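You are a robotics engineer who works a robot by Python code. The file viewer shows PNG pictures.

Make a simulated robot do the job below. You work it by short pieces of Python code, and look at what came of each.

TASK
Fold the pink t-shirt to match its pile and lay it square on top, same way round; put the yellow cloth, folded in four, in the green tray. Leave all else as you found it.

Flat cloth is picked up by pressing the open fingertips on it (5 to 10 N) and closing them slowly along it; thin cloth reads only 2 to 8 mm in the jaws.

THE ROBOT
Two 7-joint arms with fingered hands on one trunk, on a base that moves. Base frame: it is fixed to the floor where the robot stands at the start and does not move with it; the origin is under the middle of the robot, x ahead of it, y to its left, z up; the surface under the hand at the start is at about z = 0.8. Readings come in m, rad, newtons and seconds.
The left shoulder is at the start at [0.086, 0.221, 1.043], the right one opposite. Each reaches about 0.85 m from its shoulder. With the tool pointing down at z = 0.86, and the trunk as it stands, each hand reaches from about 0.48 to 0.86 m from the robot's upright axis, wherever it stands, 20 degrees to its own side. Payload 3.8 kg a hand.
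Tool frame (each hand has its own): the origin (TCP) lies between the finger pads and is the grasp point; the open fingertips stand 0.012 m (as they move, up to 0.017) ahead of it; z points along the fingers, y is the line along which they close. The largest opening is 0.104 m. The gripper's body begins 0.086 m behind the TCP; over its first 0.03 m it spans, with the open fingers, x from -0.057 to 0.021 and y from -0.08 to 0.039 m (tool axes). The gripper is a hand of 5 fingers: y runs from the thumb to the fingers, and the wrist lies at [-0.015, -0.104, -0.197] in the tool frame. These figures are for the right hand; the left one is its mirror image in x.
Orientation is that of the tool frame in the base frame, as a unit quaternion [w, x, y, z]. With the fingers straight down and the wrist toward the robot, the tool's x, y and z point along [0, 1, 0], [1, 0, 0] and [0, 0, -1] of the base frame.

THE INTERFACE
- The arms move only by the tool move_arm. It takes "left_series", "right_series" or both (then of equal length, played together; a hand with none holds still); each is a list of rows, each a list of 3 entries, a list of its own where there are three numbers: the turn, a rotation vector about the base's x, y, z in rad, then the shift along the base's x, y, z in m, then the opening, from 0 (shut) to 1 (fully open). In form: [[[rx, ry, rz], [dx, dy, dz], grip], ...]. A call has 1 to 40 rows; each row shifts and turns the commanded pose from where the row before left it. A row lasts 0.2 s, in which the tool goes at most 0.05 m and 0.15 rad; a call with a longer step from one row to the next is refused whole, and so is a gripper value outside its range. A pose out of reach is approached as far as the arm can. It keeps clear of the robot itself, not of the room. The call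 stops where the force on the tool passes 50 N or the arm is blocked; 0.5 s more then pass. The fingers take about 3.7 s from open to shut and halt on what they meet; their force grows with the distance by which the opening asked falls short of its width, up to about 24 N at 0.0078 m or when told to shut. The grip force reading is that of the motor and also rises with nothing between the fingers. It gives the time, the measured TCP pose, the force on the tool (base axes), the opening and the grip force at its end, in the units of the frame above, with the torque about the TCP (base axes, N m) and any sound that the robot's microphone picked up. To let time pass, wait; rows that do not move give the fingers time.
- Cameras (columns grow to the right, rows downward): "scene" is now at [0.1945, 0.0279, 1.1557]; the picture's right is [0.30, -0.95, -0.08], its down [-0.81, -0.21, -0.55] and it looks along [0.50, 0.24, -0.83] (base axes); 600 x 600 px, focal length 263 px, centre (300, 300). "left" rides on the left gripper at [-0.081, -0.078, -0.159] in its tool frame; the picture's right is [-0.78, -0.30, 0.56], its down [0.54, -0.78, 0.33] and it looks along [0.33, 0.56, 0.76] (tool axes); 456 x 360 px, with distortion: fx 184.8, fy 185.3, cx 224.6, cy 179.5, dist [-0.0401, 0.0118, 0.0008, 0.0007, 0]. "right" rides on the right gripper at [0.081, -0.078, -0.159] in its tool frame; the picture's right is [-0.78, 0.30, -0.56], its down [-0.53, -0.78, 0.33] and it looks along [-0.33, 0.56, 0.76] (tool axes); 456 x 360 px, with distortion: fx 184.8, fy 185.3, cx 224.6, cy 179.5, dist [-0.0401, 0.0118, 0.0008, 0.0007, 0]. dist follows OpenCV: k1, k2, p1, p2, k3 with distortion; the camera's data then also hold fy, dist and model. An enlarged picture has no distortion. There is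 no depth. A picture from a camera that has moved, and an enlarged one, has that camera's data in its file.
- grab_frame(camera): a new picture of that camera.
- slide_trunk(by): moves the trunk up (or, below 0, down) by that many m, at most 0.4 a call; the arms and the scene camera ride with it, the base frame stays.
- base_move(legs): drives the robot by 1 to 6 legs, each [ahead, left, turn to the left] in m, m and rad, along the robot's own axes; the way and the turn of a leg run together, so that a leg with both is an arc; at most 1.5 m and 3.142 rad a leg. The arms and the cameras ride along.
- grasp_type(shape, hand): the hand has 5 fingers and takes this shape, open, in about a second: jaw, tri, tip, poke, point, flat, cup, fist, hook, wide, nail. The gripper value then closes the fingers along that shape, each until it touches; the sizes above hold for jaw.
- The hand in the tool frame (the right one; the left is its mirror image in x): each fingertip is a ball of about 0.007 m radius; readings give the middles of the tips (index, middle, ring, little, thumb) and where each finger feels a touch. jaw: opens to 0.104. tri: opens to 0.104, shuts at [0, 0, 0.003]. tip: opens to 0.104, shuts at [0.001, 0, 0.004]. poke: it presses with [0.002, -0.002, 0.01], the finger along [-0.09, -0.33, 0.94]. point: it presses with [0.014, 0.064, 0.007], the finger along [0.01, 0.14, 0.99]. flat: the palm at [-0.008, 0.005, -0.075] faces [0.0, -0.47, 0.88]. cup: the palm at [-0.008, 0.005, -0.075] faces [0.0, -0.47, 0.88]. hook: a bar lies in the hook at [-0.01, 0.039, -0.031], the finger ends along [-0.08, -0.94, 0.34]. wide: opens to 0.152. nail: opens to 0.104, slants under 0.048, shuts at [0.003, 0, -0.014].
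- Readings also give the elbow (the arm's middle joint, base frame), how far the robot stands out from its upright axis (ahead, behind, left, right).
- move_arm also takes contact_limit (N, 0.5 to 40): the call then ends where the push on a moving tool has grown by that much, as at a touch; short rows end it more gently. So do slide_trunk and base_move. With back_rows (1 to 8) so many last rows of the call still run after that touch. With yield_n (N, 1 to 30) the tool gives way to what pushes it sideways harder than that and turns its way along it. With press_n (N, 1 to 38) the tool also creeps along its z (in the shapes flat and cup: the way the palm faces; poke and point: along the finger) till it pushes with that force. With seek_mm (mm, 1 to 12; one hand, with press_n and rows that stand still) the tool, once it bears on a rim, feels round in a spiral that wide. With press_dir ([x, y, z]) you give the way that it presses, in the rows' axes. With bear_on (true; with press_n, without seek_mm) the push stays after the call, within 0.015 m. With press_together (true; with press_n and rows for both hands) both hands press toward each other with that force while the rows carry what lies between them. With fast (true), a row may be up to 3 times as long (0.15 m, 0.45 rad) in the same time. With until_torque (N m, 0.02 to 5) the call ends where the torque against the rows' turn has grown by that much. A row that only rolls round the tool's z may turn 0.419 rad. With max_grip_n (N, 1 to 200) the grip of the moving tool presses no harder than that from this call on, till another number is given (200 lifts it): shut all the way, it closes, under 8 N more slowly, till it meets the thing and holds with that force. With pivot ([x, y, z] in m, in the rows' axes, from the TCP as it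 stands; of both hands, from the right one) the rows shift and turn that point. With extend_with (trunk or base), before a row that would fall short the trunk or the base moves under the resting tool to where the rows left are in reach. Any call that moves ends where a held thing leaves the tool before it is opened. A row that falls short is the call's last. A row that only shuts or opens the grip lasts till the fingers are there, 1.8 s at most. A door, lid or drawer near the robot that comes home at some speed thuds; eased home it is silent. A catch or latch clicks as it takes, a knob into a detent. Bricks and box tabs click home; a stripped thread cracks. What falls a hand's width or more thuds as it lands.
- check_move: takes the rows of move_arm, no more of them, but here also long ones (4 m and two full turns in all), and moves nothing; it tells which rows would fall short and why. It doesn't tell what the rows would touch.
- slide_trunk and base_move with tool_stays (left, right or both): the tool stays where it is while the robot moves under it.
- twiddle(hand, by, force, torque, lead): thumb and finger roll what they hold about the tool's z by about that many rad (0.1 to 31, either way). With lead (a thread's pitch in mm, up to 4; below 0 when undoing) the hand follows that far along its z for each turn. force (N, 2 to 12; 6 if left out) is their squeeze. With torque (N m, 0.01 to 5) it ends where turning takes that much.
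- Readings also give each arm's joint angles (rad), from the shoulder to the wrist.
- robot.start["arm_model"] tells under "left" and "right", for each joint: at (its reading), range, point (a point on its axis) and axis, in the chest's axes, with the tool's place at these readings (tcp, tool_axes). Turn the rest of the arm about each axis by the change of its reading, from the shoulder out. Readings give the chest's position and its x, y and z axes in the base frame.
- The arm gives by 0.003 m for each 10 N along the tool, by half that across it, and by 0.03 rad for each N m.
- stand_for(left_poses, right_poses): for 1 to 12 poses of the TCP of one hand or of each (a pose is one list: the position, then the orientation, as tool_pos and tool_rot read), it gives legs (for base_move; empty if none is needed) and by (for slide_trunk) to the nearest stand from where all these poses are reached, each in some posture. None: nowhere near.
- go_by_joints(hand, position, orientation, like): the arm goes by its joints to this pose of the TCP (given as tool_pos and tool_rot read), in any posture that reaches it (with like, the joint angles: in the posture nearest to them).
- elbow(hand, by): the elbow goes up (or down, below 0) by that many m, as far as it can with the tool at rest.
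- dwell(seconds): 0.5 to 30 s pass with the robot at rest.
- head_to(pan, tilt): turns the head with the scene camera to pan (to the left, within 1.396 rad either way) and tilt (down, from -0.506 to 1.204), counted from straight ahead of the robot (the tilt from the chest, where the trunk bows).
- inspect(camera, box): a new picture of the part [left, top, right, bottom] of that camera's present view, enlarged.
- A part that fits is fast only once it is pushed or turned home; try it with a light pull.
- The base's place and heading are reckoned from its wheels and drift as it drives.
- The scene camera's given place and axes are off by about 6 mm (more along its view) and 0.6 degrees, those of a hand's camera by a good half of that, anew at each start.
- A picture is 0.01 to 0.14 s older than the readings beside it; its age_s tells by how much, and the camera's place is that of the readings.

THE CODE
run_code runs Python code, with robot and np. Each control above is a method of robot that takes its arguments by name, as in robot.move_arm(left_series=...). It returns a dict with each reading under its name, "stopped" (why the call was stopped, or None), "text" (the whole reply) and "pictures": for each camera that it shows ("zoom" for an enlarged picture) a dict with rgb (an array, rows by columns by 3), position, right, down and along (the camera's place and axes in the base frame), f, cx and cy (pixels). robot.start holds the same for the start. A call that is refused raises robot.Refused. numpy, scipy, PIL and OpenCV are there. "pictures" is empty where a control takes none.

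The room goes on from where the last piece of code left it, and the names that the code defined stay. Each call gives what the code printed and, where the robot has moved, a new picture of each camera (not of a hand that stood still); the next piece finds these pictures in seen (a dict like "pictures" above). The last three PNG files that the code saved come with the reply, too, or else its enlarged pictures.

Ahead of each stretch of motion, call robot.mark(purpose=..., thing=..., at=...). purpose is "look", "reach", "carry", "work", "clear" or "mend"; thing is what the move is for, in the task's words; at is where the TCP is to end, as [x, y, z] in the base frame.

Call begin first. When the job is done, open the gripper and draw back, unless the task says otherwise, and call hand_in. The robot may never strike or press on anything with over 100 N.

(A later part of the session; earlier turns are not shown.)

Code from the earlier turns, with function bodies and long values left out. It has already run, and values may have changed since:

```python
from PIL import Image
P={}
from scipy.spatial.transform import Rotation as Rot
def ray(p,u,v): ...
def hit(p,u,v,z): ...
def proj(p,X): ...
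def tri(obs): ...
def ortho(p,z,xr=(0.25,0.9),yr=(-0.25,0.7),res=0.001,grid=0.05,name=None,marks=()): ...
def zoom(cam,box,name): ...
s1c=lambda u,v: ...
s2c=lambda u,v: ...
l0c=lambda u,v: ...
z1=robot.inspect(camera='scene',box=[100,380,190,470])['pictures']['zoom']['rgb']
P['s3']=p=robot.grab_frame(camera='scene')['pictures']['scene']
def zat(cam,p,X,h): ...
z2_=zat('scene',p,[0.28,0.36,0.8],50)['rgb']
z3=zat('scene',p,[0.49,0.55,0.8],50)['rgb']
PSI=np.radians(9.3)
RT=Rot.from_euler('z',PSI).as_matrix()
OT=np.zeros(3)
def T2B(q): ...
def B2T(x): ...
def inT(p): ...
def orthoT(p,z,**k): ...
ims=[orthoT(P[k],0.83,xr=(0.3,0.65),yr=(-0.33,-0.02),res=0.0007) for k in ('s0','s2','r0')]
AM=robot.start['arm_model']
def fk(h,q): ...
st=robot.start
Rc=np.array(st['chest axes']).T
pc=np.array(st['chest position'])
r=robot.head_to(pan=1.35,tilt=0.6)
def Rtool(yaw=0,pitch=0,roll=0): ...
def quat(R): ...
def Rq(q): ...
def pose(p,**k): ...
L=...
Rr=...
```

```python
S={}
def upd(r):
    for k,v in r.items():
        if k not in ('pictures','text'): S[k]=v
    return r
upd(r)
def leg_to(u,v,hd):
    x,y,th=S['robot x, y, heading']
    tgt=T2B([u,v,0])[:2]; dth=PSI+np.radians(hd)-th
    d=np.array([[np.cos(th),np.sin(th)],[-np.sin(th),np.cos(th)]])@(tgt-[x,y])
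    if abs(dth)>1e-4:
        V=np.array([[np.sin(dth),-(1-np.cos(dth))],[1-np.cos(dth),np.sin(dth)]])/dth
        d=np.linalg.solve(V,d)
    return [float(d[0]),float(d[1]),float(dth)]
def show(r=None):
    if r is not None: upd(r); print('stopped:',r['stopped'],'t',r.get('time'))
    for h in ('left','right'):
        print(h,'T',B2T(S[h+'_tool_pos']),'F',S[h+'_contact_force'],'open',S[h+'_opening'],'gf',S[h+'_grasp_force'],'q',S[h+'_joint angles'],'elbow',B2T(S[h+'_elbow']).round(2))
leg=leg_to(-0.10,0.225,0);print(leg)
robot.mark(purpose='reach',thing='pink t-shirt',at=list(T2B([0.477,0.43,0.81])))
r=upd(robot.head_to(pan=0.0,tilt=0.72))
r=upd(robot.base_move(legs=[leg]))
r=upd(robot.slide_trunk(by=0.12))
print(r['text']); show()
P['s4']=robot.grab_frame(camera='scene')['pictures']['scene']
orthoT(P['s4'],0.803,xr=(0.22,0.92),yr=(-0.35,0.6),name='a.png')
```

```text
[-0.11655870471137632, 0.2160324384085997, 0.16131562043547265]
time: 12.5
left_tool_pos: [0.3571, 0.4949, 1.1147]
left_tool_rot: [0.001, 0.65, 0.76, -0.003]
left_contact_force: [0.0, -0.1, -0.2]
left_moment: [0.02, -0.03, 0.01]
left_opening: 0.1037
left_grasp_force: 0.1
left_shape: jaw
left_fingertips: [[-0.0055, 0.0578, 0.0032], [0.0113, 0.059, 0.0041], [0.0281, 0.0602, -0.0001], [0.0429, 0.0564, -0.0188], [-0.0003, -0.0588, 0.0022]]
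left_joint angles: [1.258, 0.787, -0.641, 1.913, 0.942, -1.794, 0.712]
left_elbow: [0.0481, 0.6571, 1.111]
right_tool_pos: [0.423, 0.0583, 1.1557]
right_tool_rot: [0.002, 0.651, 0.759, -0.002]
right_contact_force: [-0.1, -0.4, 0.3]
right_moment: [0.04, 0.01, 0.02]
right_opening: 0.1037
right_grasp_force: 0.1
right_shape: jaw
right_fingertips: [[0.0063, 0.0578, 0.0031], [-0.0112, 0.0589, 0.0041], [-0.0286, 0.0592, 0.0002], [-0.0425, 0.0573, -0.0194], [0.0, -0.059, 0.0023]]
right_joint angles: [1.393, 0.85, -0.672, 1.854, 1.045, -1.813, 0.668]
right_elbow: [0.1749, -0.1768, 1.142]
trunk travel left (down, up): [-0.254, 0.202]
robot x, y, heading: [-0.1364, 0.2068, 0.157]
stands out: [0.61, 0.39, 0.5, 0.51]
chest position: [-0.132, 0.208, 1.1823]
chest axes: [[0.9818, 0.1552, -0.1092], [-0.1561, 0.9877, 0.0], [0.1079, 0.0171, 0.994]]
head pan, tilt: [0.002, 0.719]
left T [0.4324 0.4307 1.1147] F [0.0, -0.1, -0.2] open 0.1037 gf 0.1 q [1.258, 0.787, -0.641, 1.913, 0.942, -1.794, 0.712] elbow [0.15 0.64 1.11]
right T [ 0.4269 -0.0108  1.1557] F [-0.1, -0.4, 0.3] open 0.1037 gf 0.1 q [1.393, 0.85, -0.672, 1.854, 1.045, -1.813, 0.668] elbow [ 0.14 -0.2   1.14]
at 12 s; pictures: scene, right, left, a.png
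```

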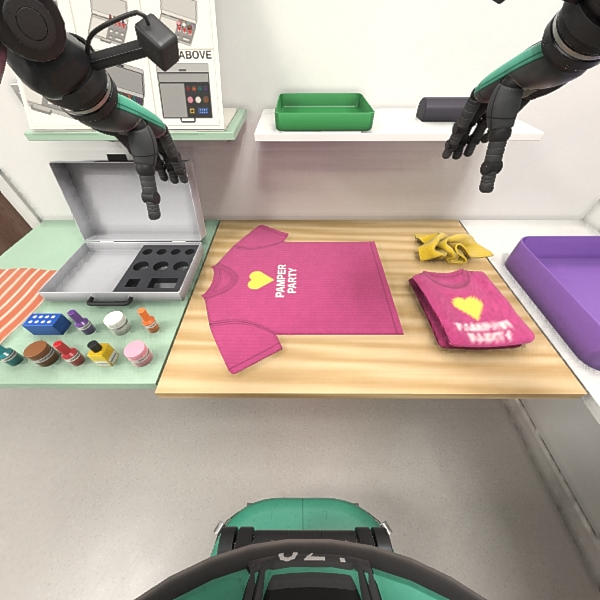

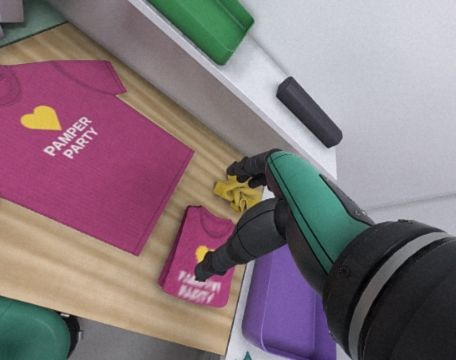

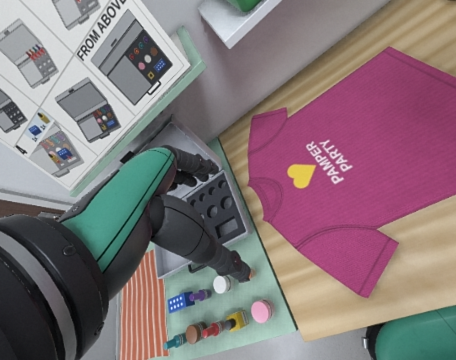

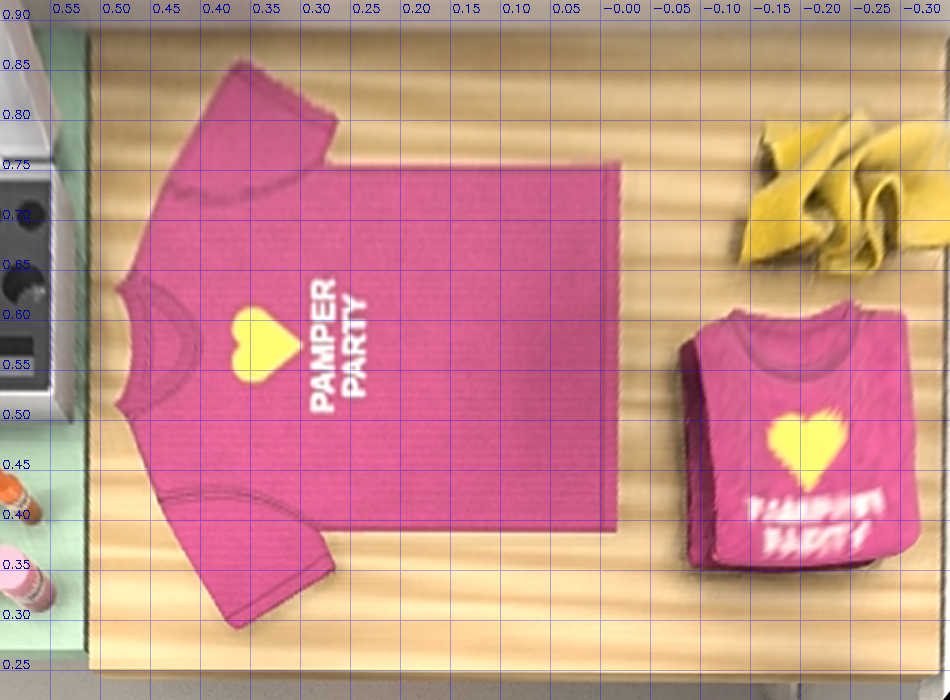

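```python
from scipy.spatial.transform import Slerp
from scipy.interpolate import PchipInterpolator
P['r4']=seen['right'];P['l4']=seen['left']
G={'left':1.0,'right':1.0}
def cur(h): return B2T(S[h+'_tool_pos']), RT.T@Rq(S[h+'_tool_rot'])
def W(p,g=None,**k): return (np.array(p,float),Rtool(**k),g)
def plan(left=None,right=None,step=0.03,rstep=0.11,start=None,smooth=True,minrows=1):
    """waypoints (pos,R,grip) in table axes -> rows; both hands pass their k-th waypoint together"""
    hs={h:w for h,w in (('left',left),('right',right)) if w}
    K=len(next(iter(hs.values()))); seq={}
    for h,w in hs.items():
        p,R=cur(h) if start is None else start[h]; g=G[h]; ps=[p];Rs=[R];gs=[g]
        for (pp,RR,gg) in w:
            ps.append(ps[-1] if pp is None else np.array(pp,float));Rs.append(Rs[-1] if RR is None else RR);gs.append(gs[-1] if gg is None else gg)
        seq[h]=(np.array(ps),Rot.from_matrix(np.array(Rs)),np.array(gs))
    dur=[]
    for k in range(K):
        d=1e-3
        for h,(ps,Rs,gs) in seq.items():
            d=max(d,np.linalg.norm(ps[k+1]-ps[k])/step,(Rs[k+1]*Rs[k].inv()).magnitude()/rstep,abs(gs[k+1]-gs[k])/0.054)
        dur.append(d)
    tk=np.r_[0,np.cumsum(dur)]; n=max(minrows,int(np.ceil(tk[-1])))
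    while True:
        ts=np.linspace(0,tk[-1],n+1); out={}; ok=True
        for h,(ps,Rs,gs) in seq.items():
            pp=PchipInterpolator(tk,ps)(ts) if (smooth and K>1) else np.stack([np.interp(ts,tk,ps[:,i]) for i in range(3)],1)
            RR=Slerp(tk,Rs)(np.clip(ts,0,tk[-1])); gg=np.interp(ts,tk,gs); rows=[]
            for i in range(n):
                rv=RT@(RR[i+1]*RR[i].inv()).as_rotvec(); dp=RT@(pp[i+1]-pp[i])
                if np.linalg.norm(rv)>0.147 or np.linalg.norm(dp)>0.049: ok=False
                rows.append([[float(x) for x in rv],[float(x) for x in dp],float(np.clip(gg[i+1],0,1))])
            out[h+'_series']=rows
        if ok: return out
        n+=1
def run(rows,hold=0,quiet=False,**kw):
    rows={k:list(v)+[[[0,0,0],[0,0,0],v[-1][2]]]*hold for k,v in rows.items()}
    n=len(next(iter(rows.values())))
    for i in range(0,n,40):
        part={k:v[i:i+40] for k,v in rows.items()}
        r=upd(robot.move_arm(**part,**kw))
        for k,v in part.items(): G[k[:-7]]=v[-1][2]
        if r['stopped']: break
    if not quiet:
        print('rows',n); show(r)
        extra=[l for l in r['text'].split('\n') if not l.startswith(('left_','right_','time','trunk','robot x','stands','chest','head'))]
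        if extra: print(extra)
    return r
def still(n,hands=('left','right'),g=None):
    return {h+'_series':[[[0,0,0],[0,0,0],G[h] if g is None else g] for _ in range(n)] for h in hands}
def chk(rows):
    n=len(next(iter(rows.values())))
    if n>40:
        k=int(np.ceil(n/40)); new={}
        for key,v in rows.items():
            o=[]
            for i in range(0,n,k):
                R=Rot.identity();d=np.zeros(3)
                for row in v[i:i+k]: R=Rot.from_rotvec(row[0])*R; d+=row[1]
                o.append([list(map(float,R.as_rotvec())),list(map(float,d)),row[2]])
            new[key]=o
        rows=new
    print(robot.check_move(**rows)['text'])
vL,vR=0.426,0.014
full=plan(left=[W([0.477,vL,0.815]),W([0.64,vL,0.98],pitch=20),W([0.36,vL,0.83],pitch=30),W([0.57,vL,0.815]),W([0.41,vL,0.97]),W([0.56,vL,0.83],pitch=-28)],
          right=[W([0.477,vR,0.815]),W([0.64,vR,0.98],pitch=20),W([0.36,vR,0.83],pitch=30),W([0.57,vR,0.815]),W([0.41,vR,0.97]),W([0.56,vR,0.83],pitch=-28)],step=0.045)
chk(full)
robot.mark(purpose='reach',thing='pink t-shirt, near fold line',at=list(T2B([0.477,vL,0.816])))
r=run(plan(left=[W([0.477,vL,0.87],0.5),W([0.477,vL,0.828],0.5)],right=[W([0.477,vR,0.87],0.5),W([0.477,vR,0.828],0.5)],step=0.035))
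r=run(still(6),press_n=7)
print(r['text'])
```

```text
left hand would fall short: row 31 (row 31: the arm is stretched; short by 0.004 m and 0.0 rad; the last pose is in reach with the trunk moved by -0.15 m; with extend_with the robot looks for a place from which the rows are in reach)
right hand would fall short: row 31 (row 31: the arm is stretched; short by 0.006 m and 0.0 rad; the last pose is in reach with the trunk moved by -0.15 m; with extend_with the robot looks for a place from which the rows are in reach)
left fingertips at the last pose, as now bent (base frame): [[0.532, 0.513, 0.802], [0.53, 0.529, 0.8], [0.53, 0.547, 0.804], [0.534, 0.562, 0.822], [0.43, 0.502, 0.858]]
right fingertips at the last pose, as now bent (base frame): [[0.598, 0.118, 0.803], [0.601, 0.101, 0.801], [0.606, 0.085, 0.805], [0.615, 0.071, 0.823], [0.497, 0.095, 0.858]]
rows 11
stopped: None t 15.8
left T [0.4756 0.4255 0.8291] F [-0.2, 0.3, 0.1] open 0.0515 gf 0.1 q [0.794, 0.761, -0.857, 1.703, 0.548, -1.164, 0.764] elbow [0.1  0.63 1.01]
right T [0.4761 0.014  0.8312] F [-0.1, -0.2, 0.1] open 0.0484 gf 0.0 q [0.846, 0.801, -0.916, 1.691, 0.604, -1.131, 0.766] elbow [ 0.1  -0.19  1.03]
["left joints allow a turn about the tool's z of: [2.094, -2.269]", "right joints allow a turn about the tool's z of: [2.269, -2.094]"]
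rows 6
stopped: None t 17.5
left T [0.4757 0.4259 0.8126] F [-0.2, 0.2, 0.9] open 0.0515 gf 0.1 q [0.773, 0.75, -0.866, 1.674, 0.527, -1.129, 0.768] elbow [0.1  0.63 1.01]
right T [0.4763 0.0133 0.8149] F [0.0, -0.4, 1.4] open 0.0511 gf 0.0 q [0.826, 0.789, -0.925, 1.663, 0.581, -1.094, 0.768] elbow [ 0.1  -0.19  1.02]
["left joints allow a turn about the tool's z of: [1.92, -2.269]", "right joints allow a turn about the tool's z of: [2.269, -1.92]"]
time: 17.5
left_tool_pos: [0.4006, 0.4972, 0.8126]
left_tool_rot: [0.001, 0.648, 0.762, 0.001]
left_contact_force: [-0.2, 0.2, 0.9]
left_mean force: [-0.12, 0.07, 0.23]
left_moment: [0.01, -0.04, 0.0]
left_opening: 0.0515
left_grasp_force: 0.1
left_shape: jaw
left_fingertips: [[-0.005, 0.0331, 0.003], [0.0103, 0.0327, 0.0039], [0.0269, 0.0346, -0.0009], [0.0425, 0.036, -0.0125], [-0.0001, -0.0329, 0.0021]]
left_joint angles: [0.773, 0.75, -0.866, 1.674, 0.527, -1.129, 0.768]
left_elbow: [-0.0019, 0.6372, 1.0099]
right_tool_pos: [0.4679, 0.0901, 0.8149]
right_tool_rot: [-0.001, 0.646, 0.763, 0.0]
right_contact_force: [0.0, -0.4, 1.4]
right_mean force: [-0.04, -0.2, 0.41]
right_moment: [0.03, -0.02, 0.01]
right_opening: 0.0511
right_grasp_force: 0.0
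right_shape: jaw
right_fingertips: [[0.0065, 0.0325, 0.0042], [-0.0111, 0.0329, 0.0039], [-0.0277, 0.0336, 0.0009], [-0.0421, 0.0357, -0.0126], [0.0002, -0.0339, 0.0033]]
right_joint angles: [0.826, 0.789, -0.925, 1.663, 0.581, -1.094, 0.768]
right_elbow: [0.1281, -0.1682, 1.0231]
left joints allow a turn about the tool's z of: [1.92, -2.269]
right joints allow a turn about the tool's z of: [2.269, -1.92]
trunk travel left (down, up): [-0.254, 0.202]
robot x, y, heading: [-0.1364, 0.2068, 0.157]
stands out: [0.64, 0.39, 0.48, 0.49]
chest position: [-0.133, 0.208, 1.1825]
chest axes: [[0.9819, 0.1552, -0.1082], [-0.1561, 0.9877, 0.0], [0.1069, 0.0169, 0.9941]]
head pan, tilt: [0.002, 0.719]
at 18 s; pictures: scene, right, left
```

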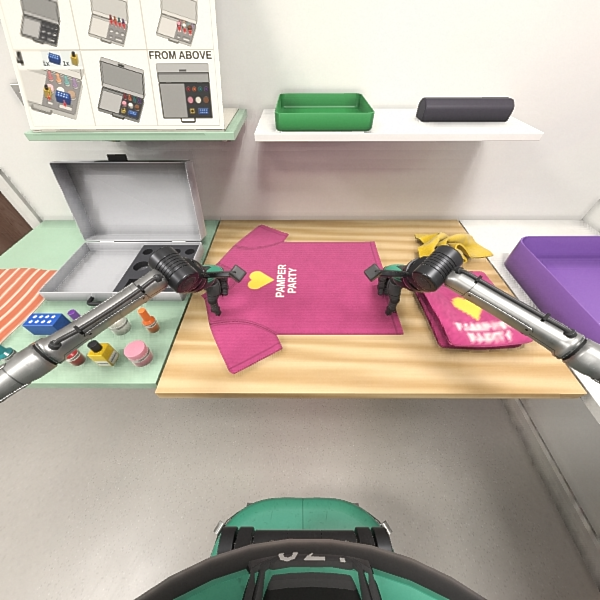

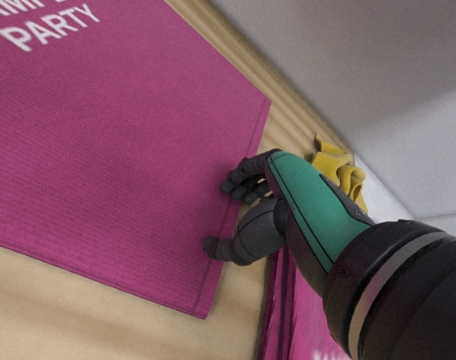

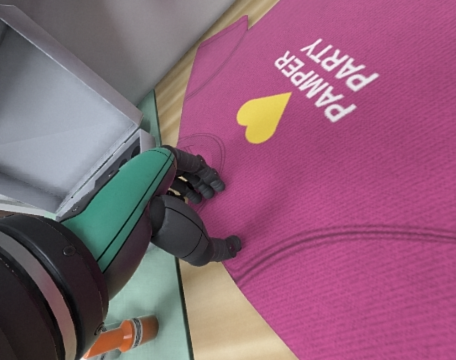

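```python
def pinch_rows(shift,n=13,pre=5,post=3):
    out={}
    for h,s in shift.items():
        g0=G[h]; d=RT@np.array(s,float)/n
        out[h+'_series']=[[[0,0,0],[0,0,0],g0]]*pre+[[[0,0,0],[float(x) for x in d],float(g0*(1-(i+1)/n))] for i in range(n)]+[[[0,0,0],[0,0,0],0.0]]*post
    return out
robot.mark(purpose='work',thing='pink t-shirt: pinch the near fold line',at=list(T2B([0.5,vL,0.81])))
r=run(pinch_rows({'left':[0.023,0,0],'right':[0.023,0,0]}),press_n=7)
print([l for l in r['text'].split('\n') if 'touch' in l or 'fingertips' in l])
def handzoom(h,name=None,half=70):
    p=robot.grab_frame(camera=h)['pictures'][h]
    u,v=proj(p,S[h+'_tool_pos']); 
    z=robot.inspect(camera=h,box=[int(u-half*1.267),int(v-half),int(u+half*1.267),int(v+half)])['pictures']['zoom']
    if name: Image.fromarray(z['rgb']).save(name)
    return z
def both(name,half=70): Image.fromarray(np.hstack([handzoom('left',half=half)['rgb'],handzoom('right',half=half)['rgb']])).save(name)
def szoom(q,half,name):
    p=robot.grab_frame(camera='scene')['pictures']['scene']; z=zat('scene',p,T2B(q),half); Image.fromarray(z['rgb']).save(name); return z
both('a.png'); szoom([0.5,0.22,0.82],120,'b.png')
```

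```text
rows 21
stopped: None t 22.1
left T [0.4972 0.425  0.8113] F [-1.9, -0.6, 7.4] open 0.0086 gf 23.8 q [0.813, 0.693, -0.867, 1.571, 0.532, -1.1, 0.721] elbow [0.11 0.62 1.01]
right T [0.4977 0.0145 0.8135] F [-1.7, 0.4, 6.8] open 0.0105 gf 23.6 q [0.862, 0.728, -0.925, 1.557, 0.586, -1.07, 0.723] elbow [ 0.11 -0.17  1.02]
["left joints allow a turn about the tool's z of: [1.745, -1.92]", "right joints allow a turn about the tool's z of: [1.92, -1.745]"]
['left_fingertips: [[-0.0061, 0.012, 0.004], [0.0109, 0.0114, 0.003], [0.0286, 0.0071, -0.0004], [0.0431, 0.0088, -0.0118], [-0.0017, -0.0041, -0.0004]]', 'right_fingertips: [[0.005, 0.0136, 0.0038], [-0.0107, 0.0119, 0.0029], [-0.0267, 0.0091, -0.0004], [-0.0423, 0.0102, -0.0119], [0.0019, -0.0033, 0.0]]']
at 23 s; pictures: scene, right, left, a.png, b.png
```

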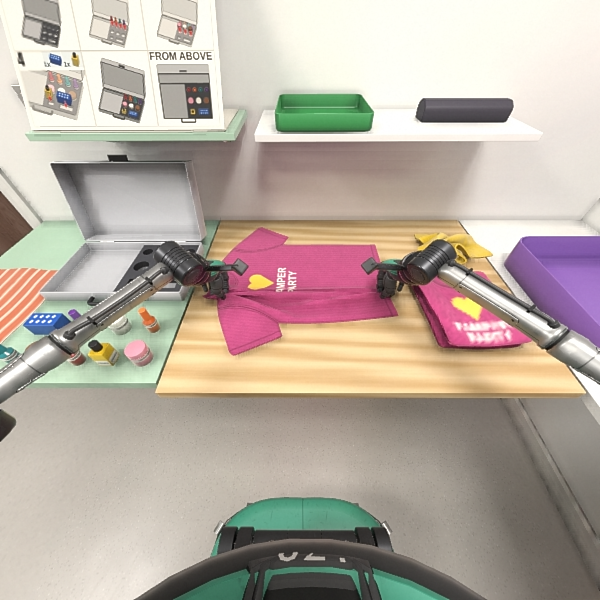

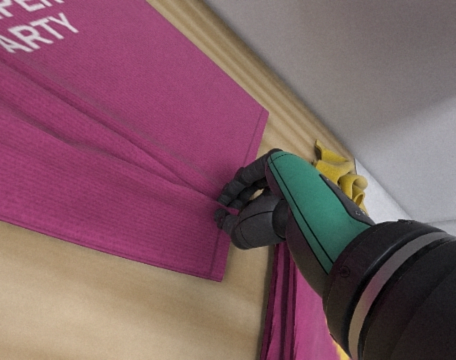

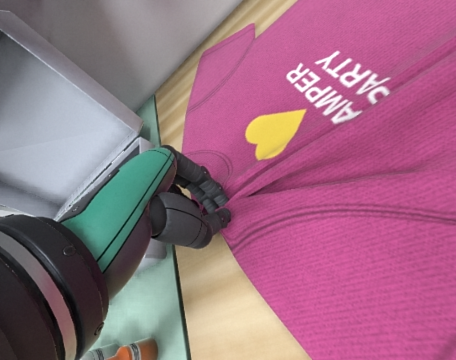

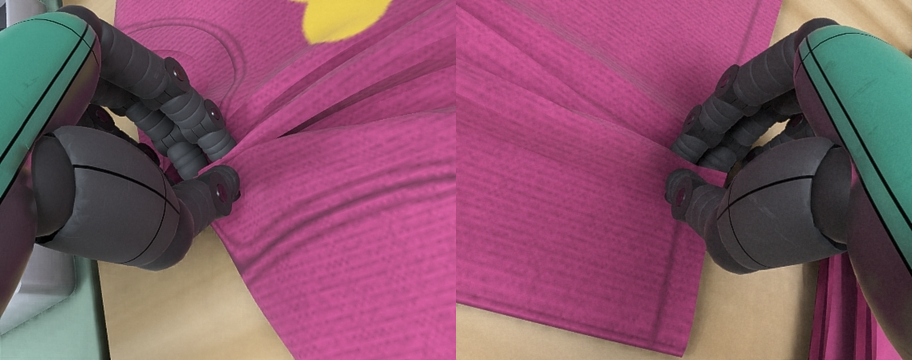

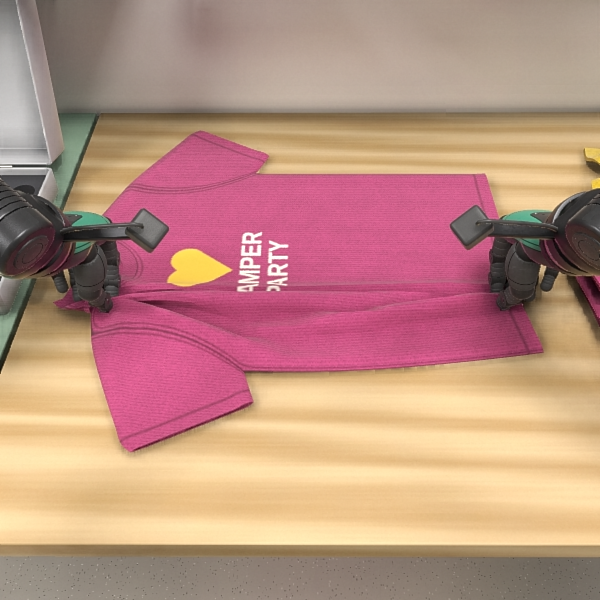

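```python
def top(name='a.png',z=0.803,xr=(0.22,0.92),yr=(-0.35,0.6),**k):
    p=robot.grab_frame(camera='scene')['pictures']['scene']; orthoT(p,z,xr=xr,yr=yr,name=name,**k); return p
top('a.png')
robot.mark(purpose='work',thing='pink t-shirt: turn the near side under',at=list(T2B([0.62,vL,0.975])))
r=run(plan(left=[W([0.51,vL+0.001,0.85]),W([0.62,vL+0.002,0.98],pitch=20)],right=[W([0.51,vR-0.001,0.852]),W([0.62,vR-0.002,0.982],pitch=20)],step=0.02))
both('c.png',half=110); szoom([0.55,0.22,0.88],130,'b.png')
```

```text
rows 11
stopped: None t 26.2
left T [0.6205 0.429  0.9745] F [0.1, -0.7, -0.5] open 0.0066 gf 24.2 q [1.08, 0.565, -0.778, 1.382, 0.452, -1.011, 0.62] elbow [0.17 0.59 1.05]
right T [0.6212 0.0114 0.9761] F [-0.7, 0.7, -0.2] open 0.0074 gf 24.2 q [1.126, 0.606, -0.853, 1.374, 0.497, -0.97, 0.639] elbow [ 0.16 -0.14  1.06]
["left joints allow a turn about the tool's z of: [1.396, -1.571]", "right joints allow a turn about the tool's z of: [1.571, -1.396]"]
at 27 s; pictures: scene, right, left, a.png, c.png, b.png
```

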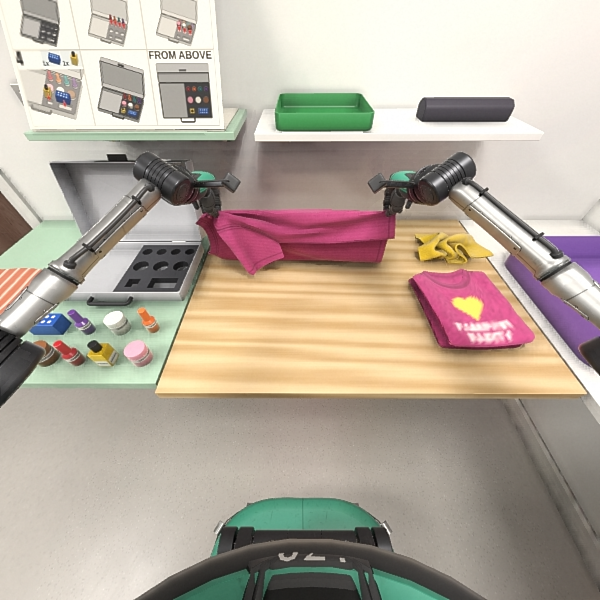

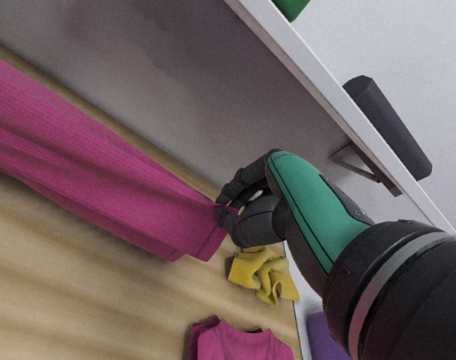

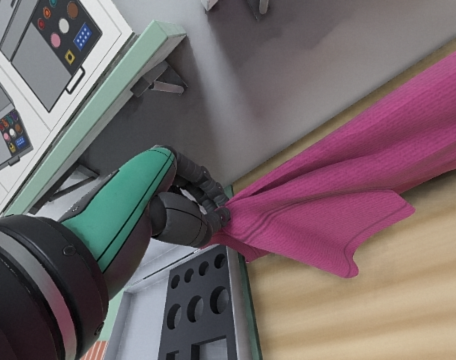

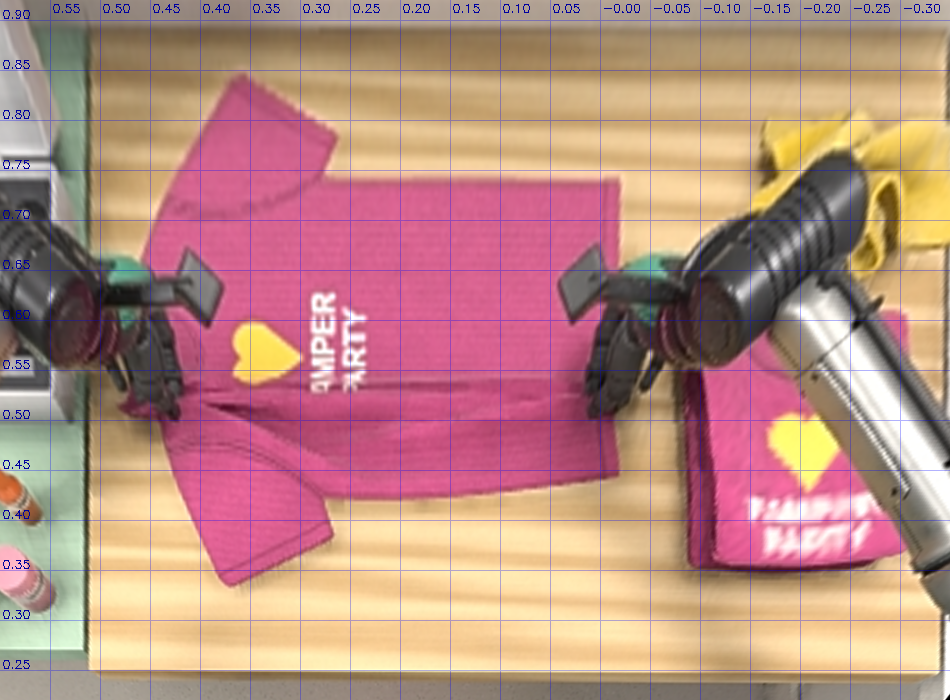

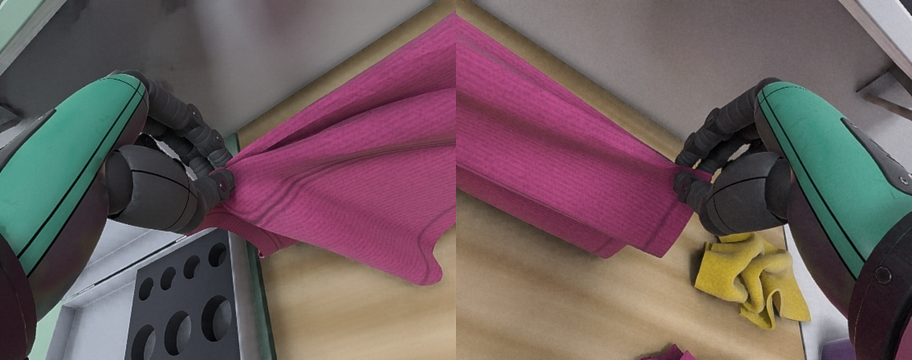

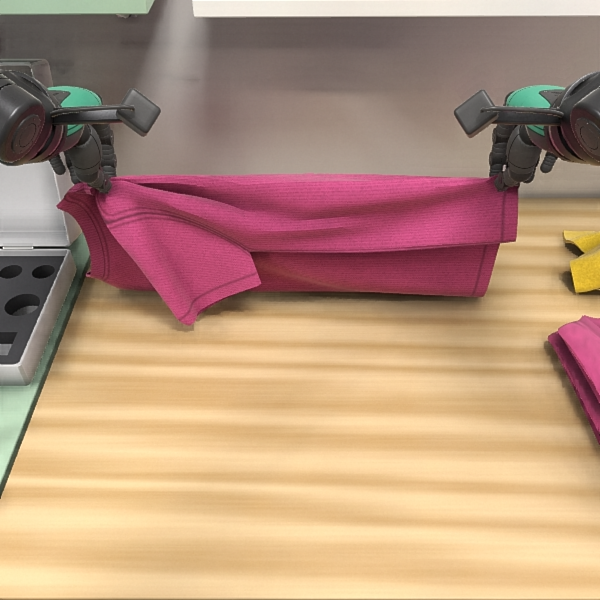

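```python
def pics():
    return {c:inT(robot.grab_frame(camera=c)['pictures'][c]) for c in ('scene','left','right')}
Q=pics()
print('tip',tri([(Q['scene'],251.5,275),(Q['left'],351,277)]))
print('corner',tri([(Q['scene'],284,257),(Q['left'],415,209)]))
print('hem corner',tri([(Q['scene'],394.5,238),(Q['right'],208,261)]))
print('hem low',tri([(Q['scene'],381,262),(Q['right'],172,262)]))
print(Q['scene']['position'])
```

```text
tip (array([0.5771, 0.3617, 0.8193]), [[-1.2, 0.2], [2.3, -1.7]])
corner (array([0.603 , 0.2703, 0.8596]), [[-0.9, 0.7], [1.6, -2.7]])
hem corner (array([ 0.5949, -0.0121,  0.9269]), [[-0.3, 0.1], [0.7, 0.1]])
hem low (array([ 0.6287, -0.0097,  0.8228]), [[-0.0, -0.0], [0.0, 0.0]])
[0.0355 0.2261 1.3073]
at 27 s; pictures: none, as the robot has not moved
```

```python
def pair(u,z,g=None,vl=None,vr=None,dz=0.002,**k):
    return W([u,vL+0.002 if vl is None else vl,z],g,**k),W([u,vR-0.002 if vr is None else vr,z+dz],g,**k)
def pairs(*ps): return dict(left=[p[0] for p in ps],right=[p[1] for p in ps])
robot.mark(purpose='work',thing='pink t-shirt: turn the near side under',at=list(T2B([0.41,vL,0.83])))
r=run(plan(**pairs(pair(0.612,0.945,pitch=22),pair(0.55,0.915,pitch=25),pair(0.505,0.875,pitch=28)),step=0.016))
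both('c.png',half=110); szoom([0.55,0.22,0.85],130,'b.png')
```

```text
rows 10
stopped: None t 29.5
left T [0.5049 0.4284 0.8749] F [0.4, -0.5, 0.0] open 0.0066 gf 23.8 q [0.567, 0.808, -0.745, 1.871, -0.021, -0.874, 1.054] elbow [0.06 0.64 0.99]
right T [0.505  0.0127 0.8767] F [-0.4, 0.3, -0.1] open 0.0074 gf 24.3 q [0.621, 0.86, -0.803, 1.864, 0.017, -0.848, 1.087] elbow [ 0.06 -0.2   1.01]
["left joints allow a turn about the tool's z of: [0.873, -3.316]", "right joints allow a turn about the tool's z of: [3.316, -0.698]"]
at 30 s; pictures: scene, right, left, c.png, b.png
```

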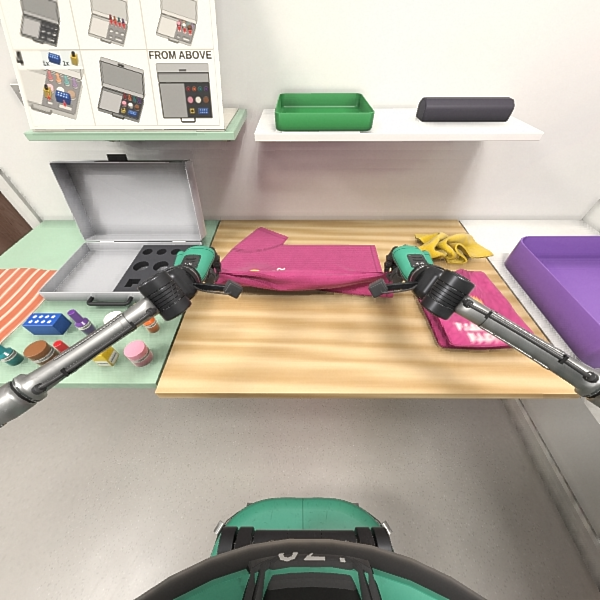

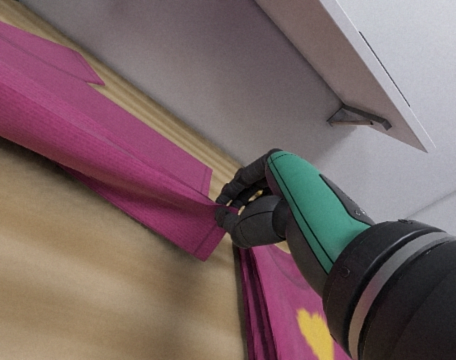

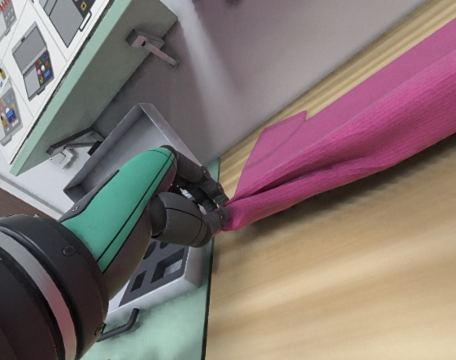

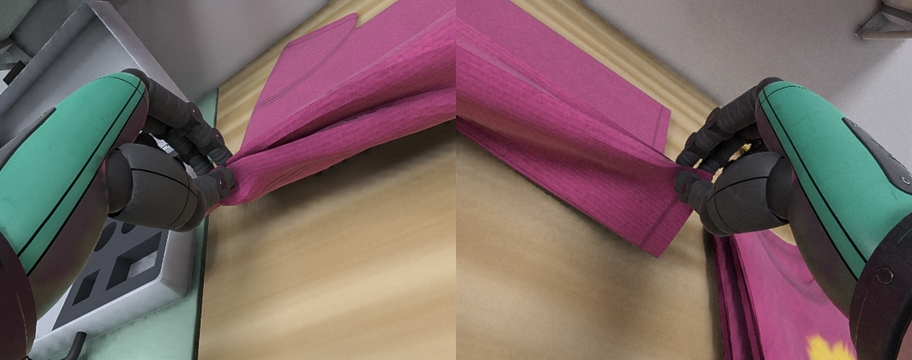

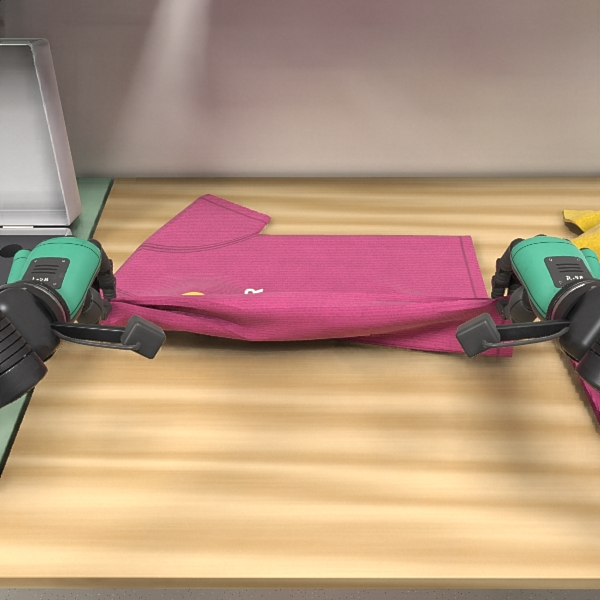

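```python
r=run(plan(**pairs(pair(0.492,0.848,pitch=30),pair(0.45,0.838,pitch=30),pair(0.405,0.828,pitch=30)),step=0.014))
both('c.png',half=110); szoom([0.5,0.22,0.82],130,'b.png'); top('a.png')
```

```text
rows 9
stopped: None t 32.0
left T [0.405  0.4276 0.8284] F [0.4, -0.5, 0.0] open 0.0066 gf 24.0 q [0.204, 0.944, -0.696, 2.117, -0.356, -0.876, 1.323] elbow [-0.02  0.67  0.99]
right T [0.404  0.0119 0.8307] F [-0.3, 0.3, -0.4] open 0.0074 gf 24.2 q [0.244, 1.009, -0.738, 2.117, -0.351, -0.853, 1.382] elbow [-0.02 -0.23  1.01]
["left joints allow a turn about the tool's z of: [0.873, -2.443]", "right joints allow a turn about the tool's z of: [2.443, -0.873]"]
at 32 s; pictures: scene, right, left, c.png, b.png, a.png
```

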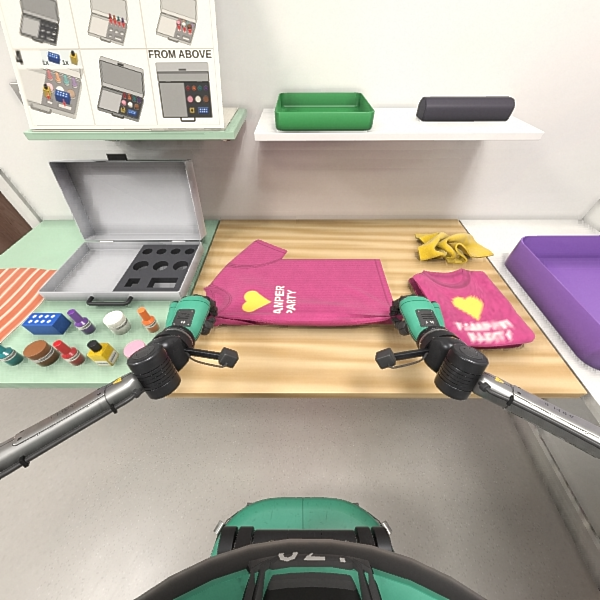

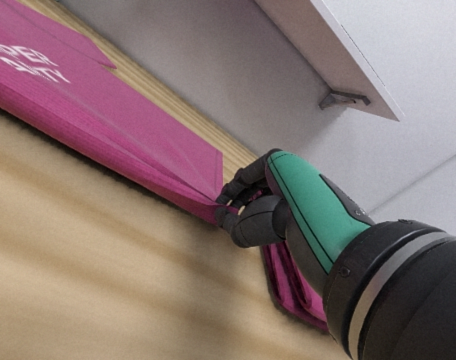

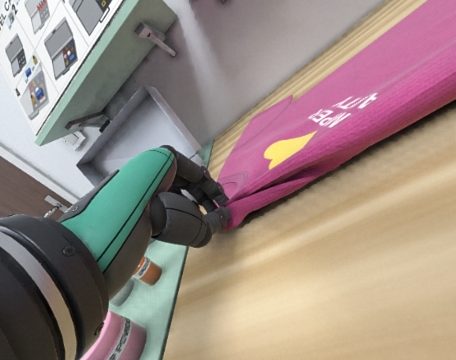

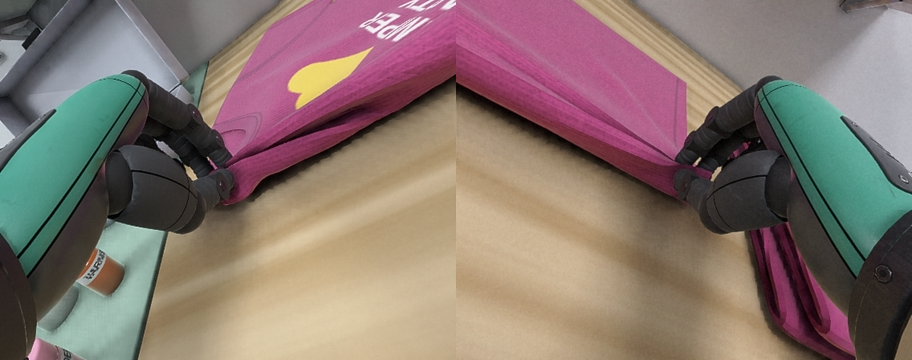

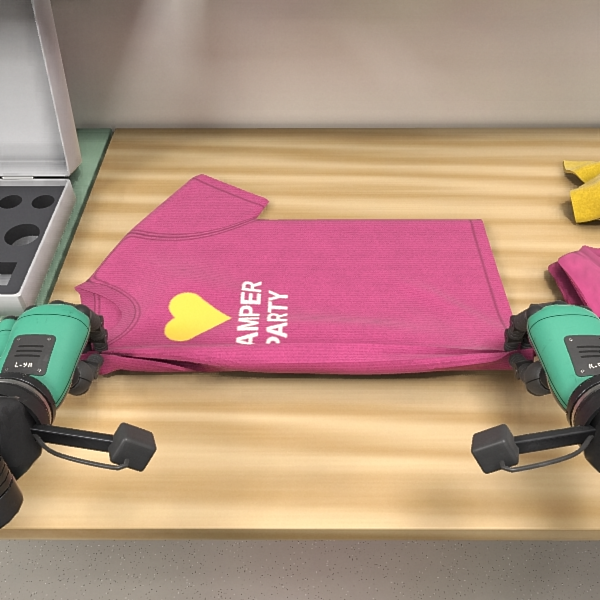

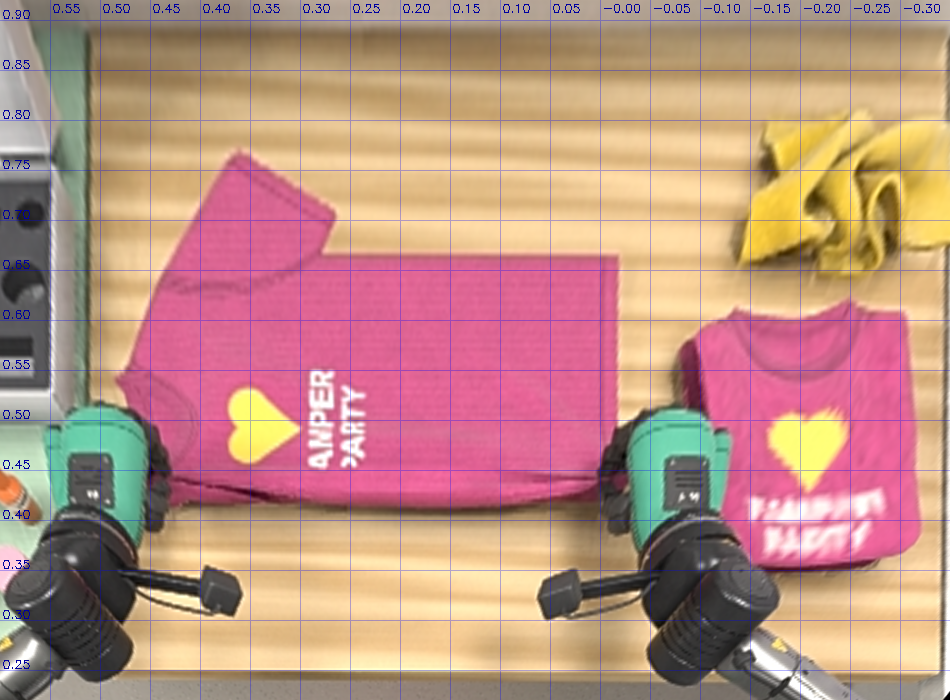

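```python
robot.mark(purpose='clear',thing='pink t-shirt',at=list(T2B([0.385,vL,0.875])))
r=run(plan(**pairs(pair(0.400,0.829,0.2,pitch=30),pair(0.393,0.836,0.4,pitch=30),pair(0.378,0.875,0.45,pitch=25)),step=0.02))
robot.mark(purpose='reach',thing='pink t-shirt, far fold line',at=list(T2B([0.578,vL,0.812])))
r=run(plan(**pairs(pair(0.46,0.905,0.45,pitch=14),pair(0.578,0.885,0.45,pitch=0)),step=0.035))
both('c.png',half=110); szoom([0.5,0.22,0.82],130,'b.png'); top('a.png')
```

```text
rows 10
stopped: None t 34.9
left T [0.3784 0.428  0.8748] F [0.0, 0.2, 0.1] open 0.0449 gf 0.0 q [0.248, 1.072, -0.656, 2.307, -0.101, -1.031, 1.236] elbow [-0.01  0.69  1.03]
right T [0.3787 0.0119 0.8769] F [-0.1, 0.3, -0.2] open 0.0452 gf 0.1 q [0.304, 1.136, -0.707, 2.304, -0.079, -1.007, 1.288] elbow [-0.01 -0.25  1.04]
["left joints allow a turn about the tool's z of: [0.873, -1.92]", "right joints allow a turn about the tool's z of: [1.92, -0.698]"]
rows 6
stopped: None t 37.3
left T [0.5786 0.429  0.8842] F [0.1, 0.1, 0.1] open 0.0449 gf 0.0 q [1.044, 0.494, -0.768, 1.241, 0.604, -1.182, 0.482] elbow [0.17 0.57 1.04]
right T [0.5779 0.0118 0.8868] F [0.0, 0.0, 0.1] open 0.0452 gf 0.0 q [1.072, 0.518, -0.808, 1.234, 0.642, -1.166, 0.471] elbow [ 0.17 -0.12  1.04]
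["left joints allow a turn about the tool's z of: [1.047, -1.396]", "right joints allow a turn about the tool's z of: [1.396, -1.047]"]
at 37 s; pictures: scene, right, left, c.png, b.png, a.png
```

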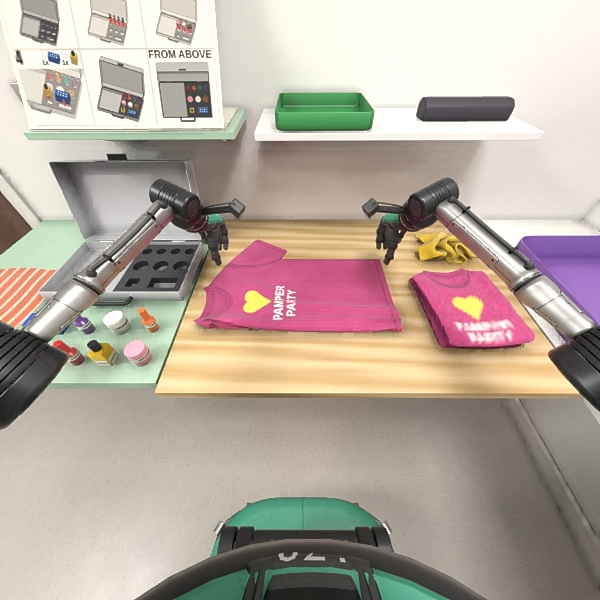

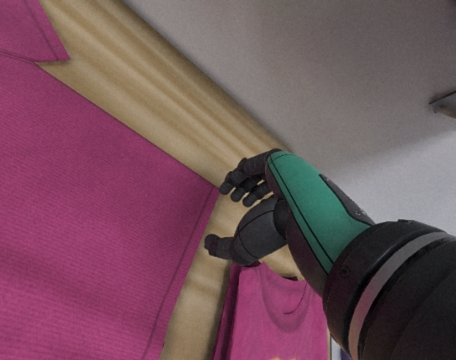

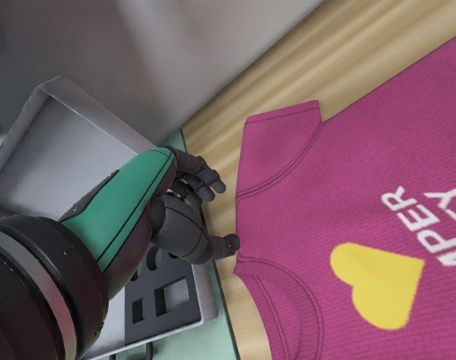

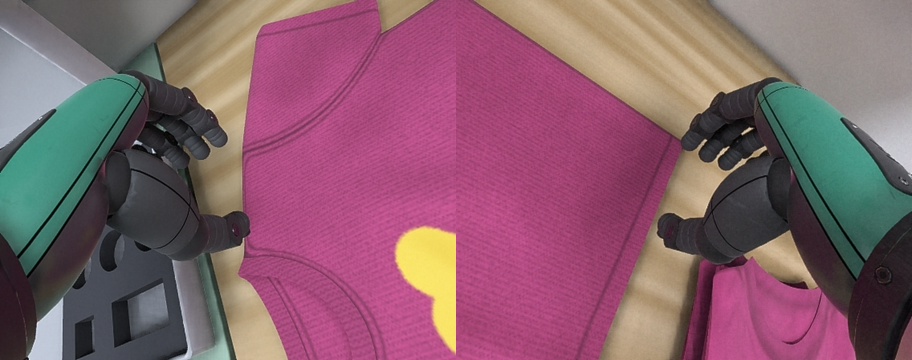

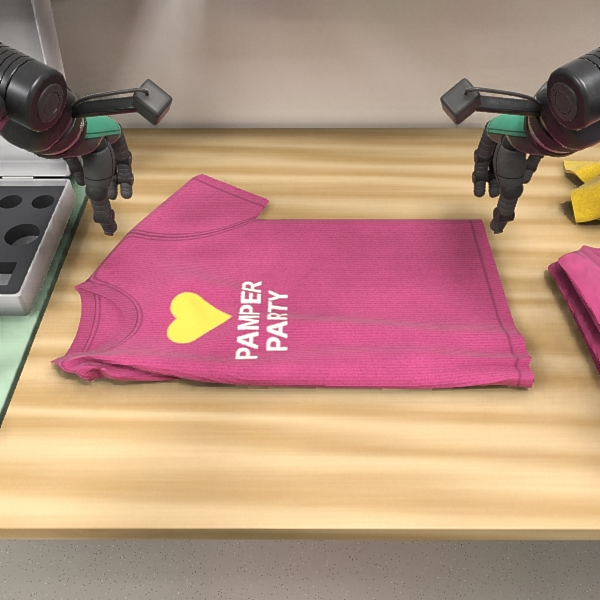

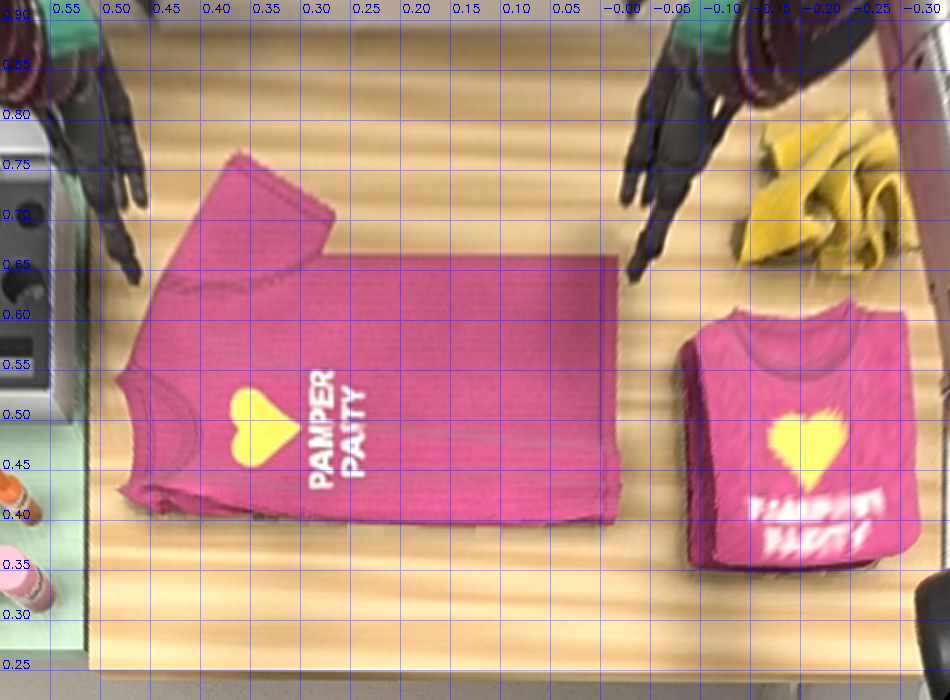

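```python
szoom([0.43,0.40,0.81],45,'a.png'); szoom([0.44,0.03,0.81],45,'b.png')
Q=pics()
a=orthoT(robot.grab_frame(camera='left')['pictures']['left'],0.806,xr=(0.4,0.8),yr=(0.2,0.55),res=0.0008)
b=orthoT(robot.grab_frame(camera='right')['pictures']['right'],0.806,xr=(0.4,0.8),yr=(-0.1,0.25),res=0.0008)
Image.fromarray(np.hstack([a,b])).save('c.png')
```

```text
at 37 s; pictures: a.png, b.png, c.png
```

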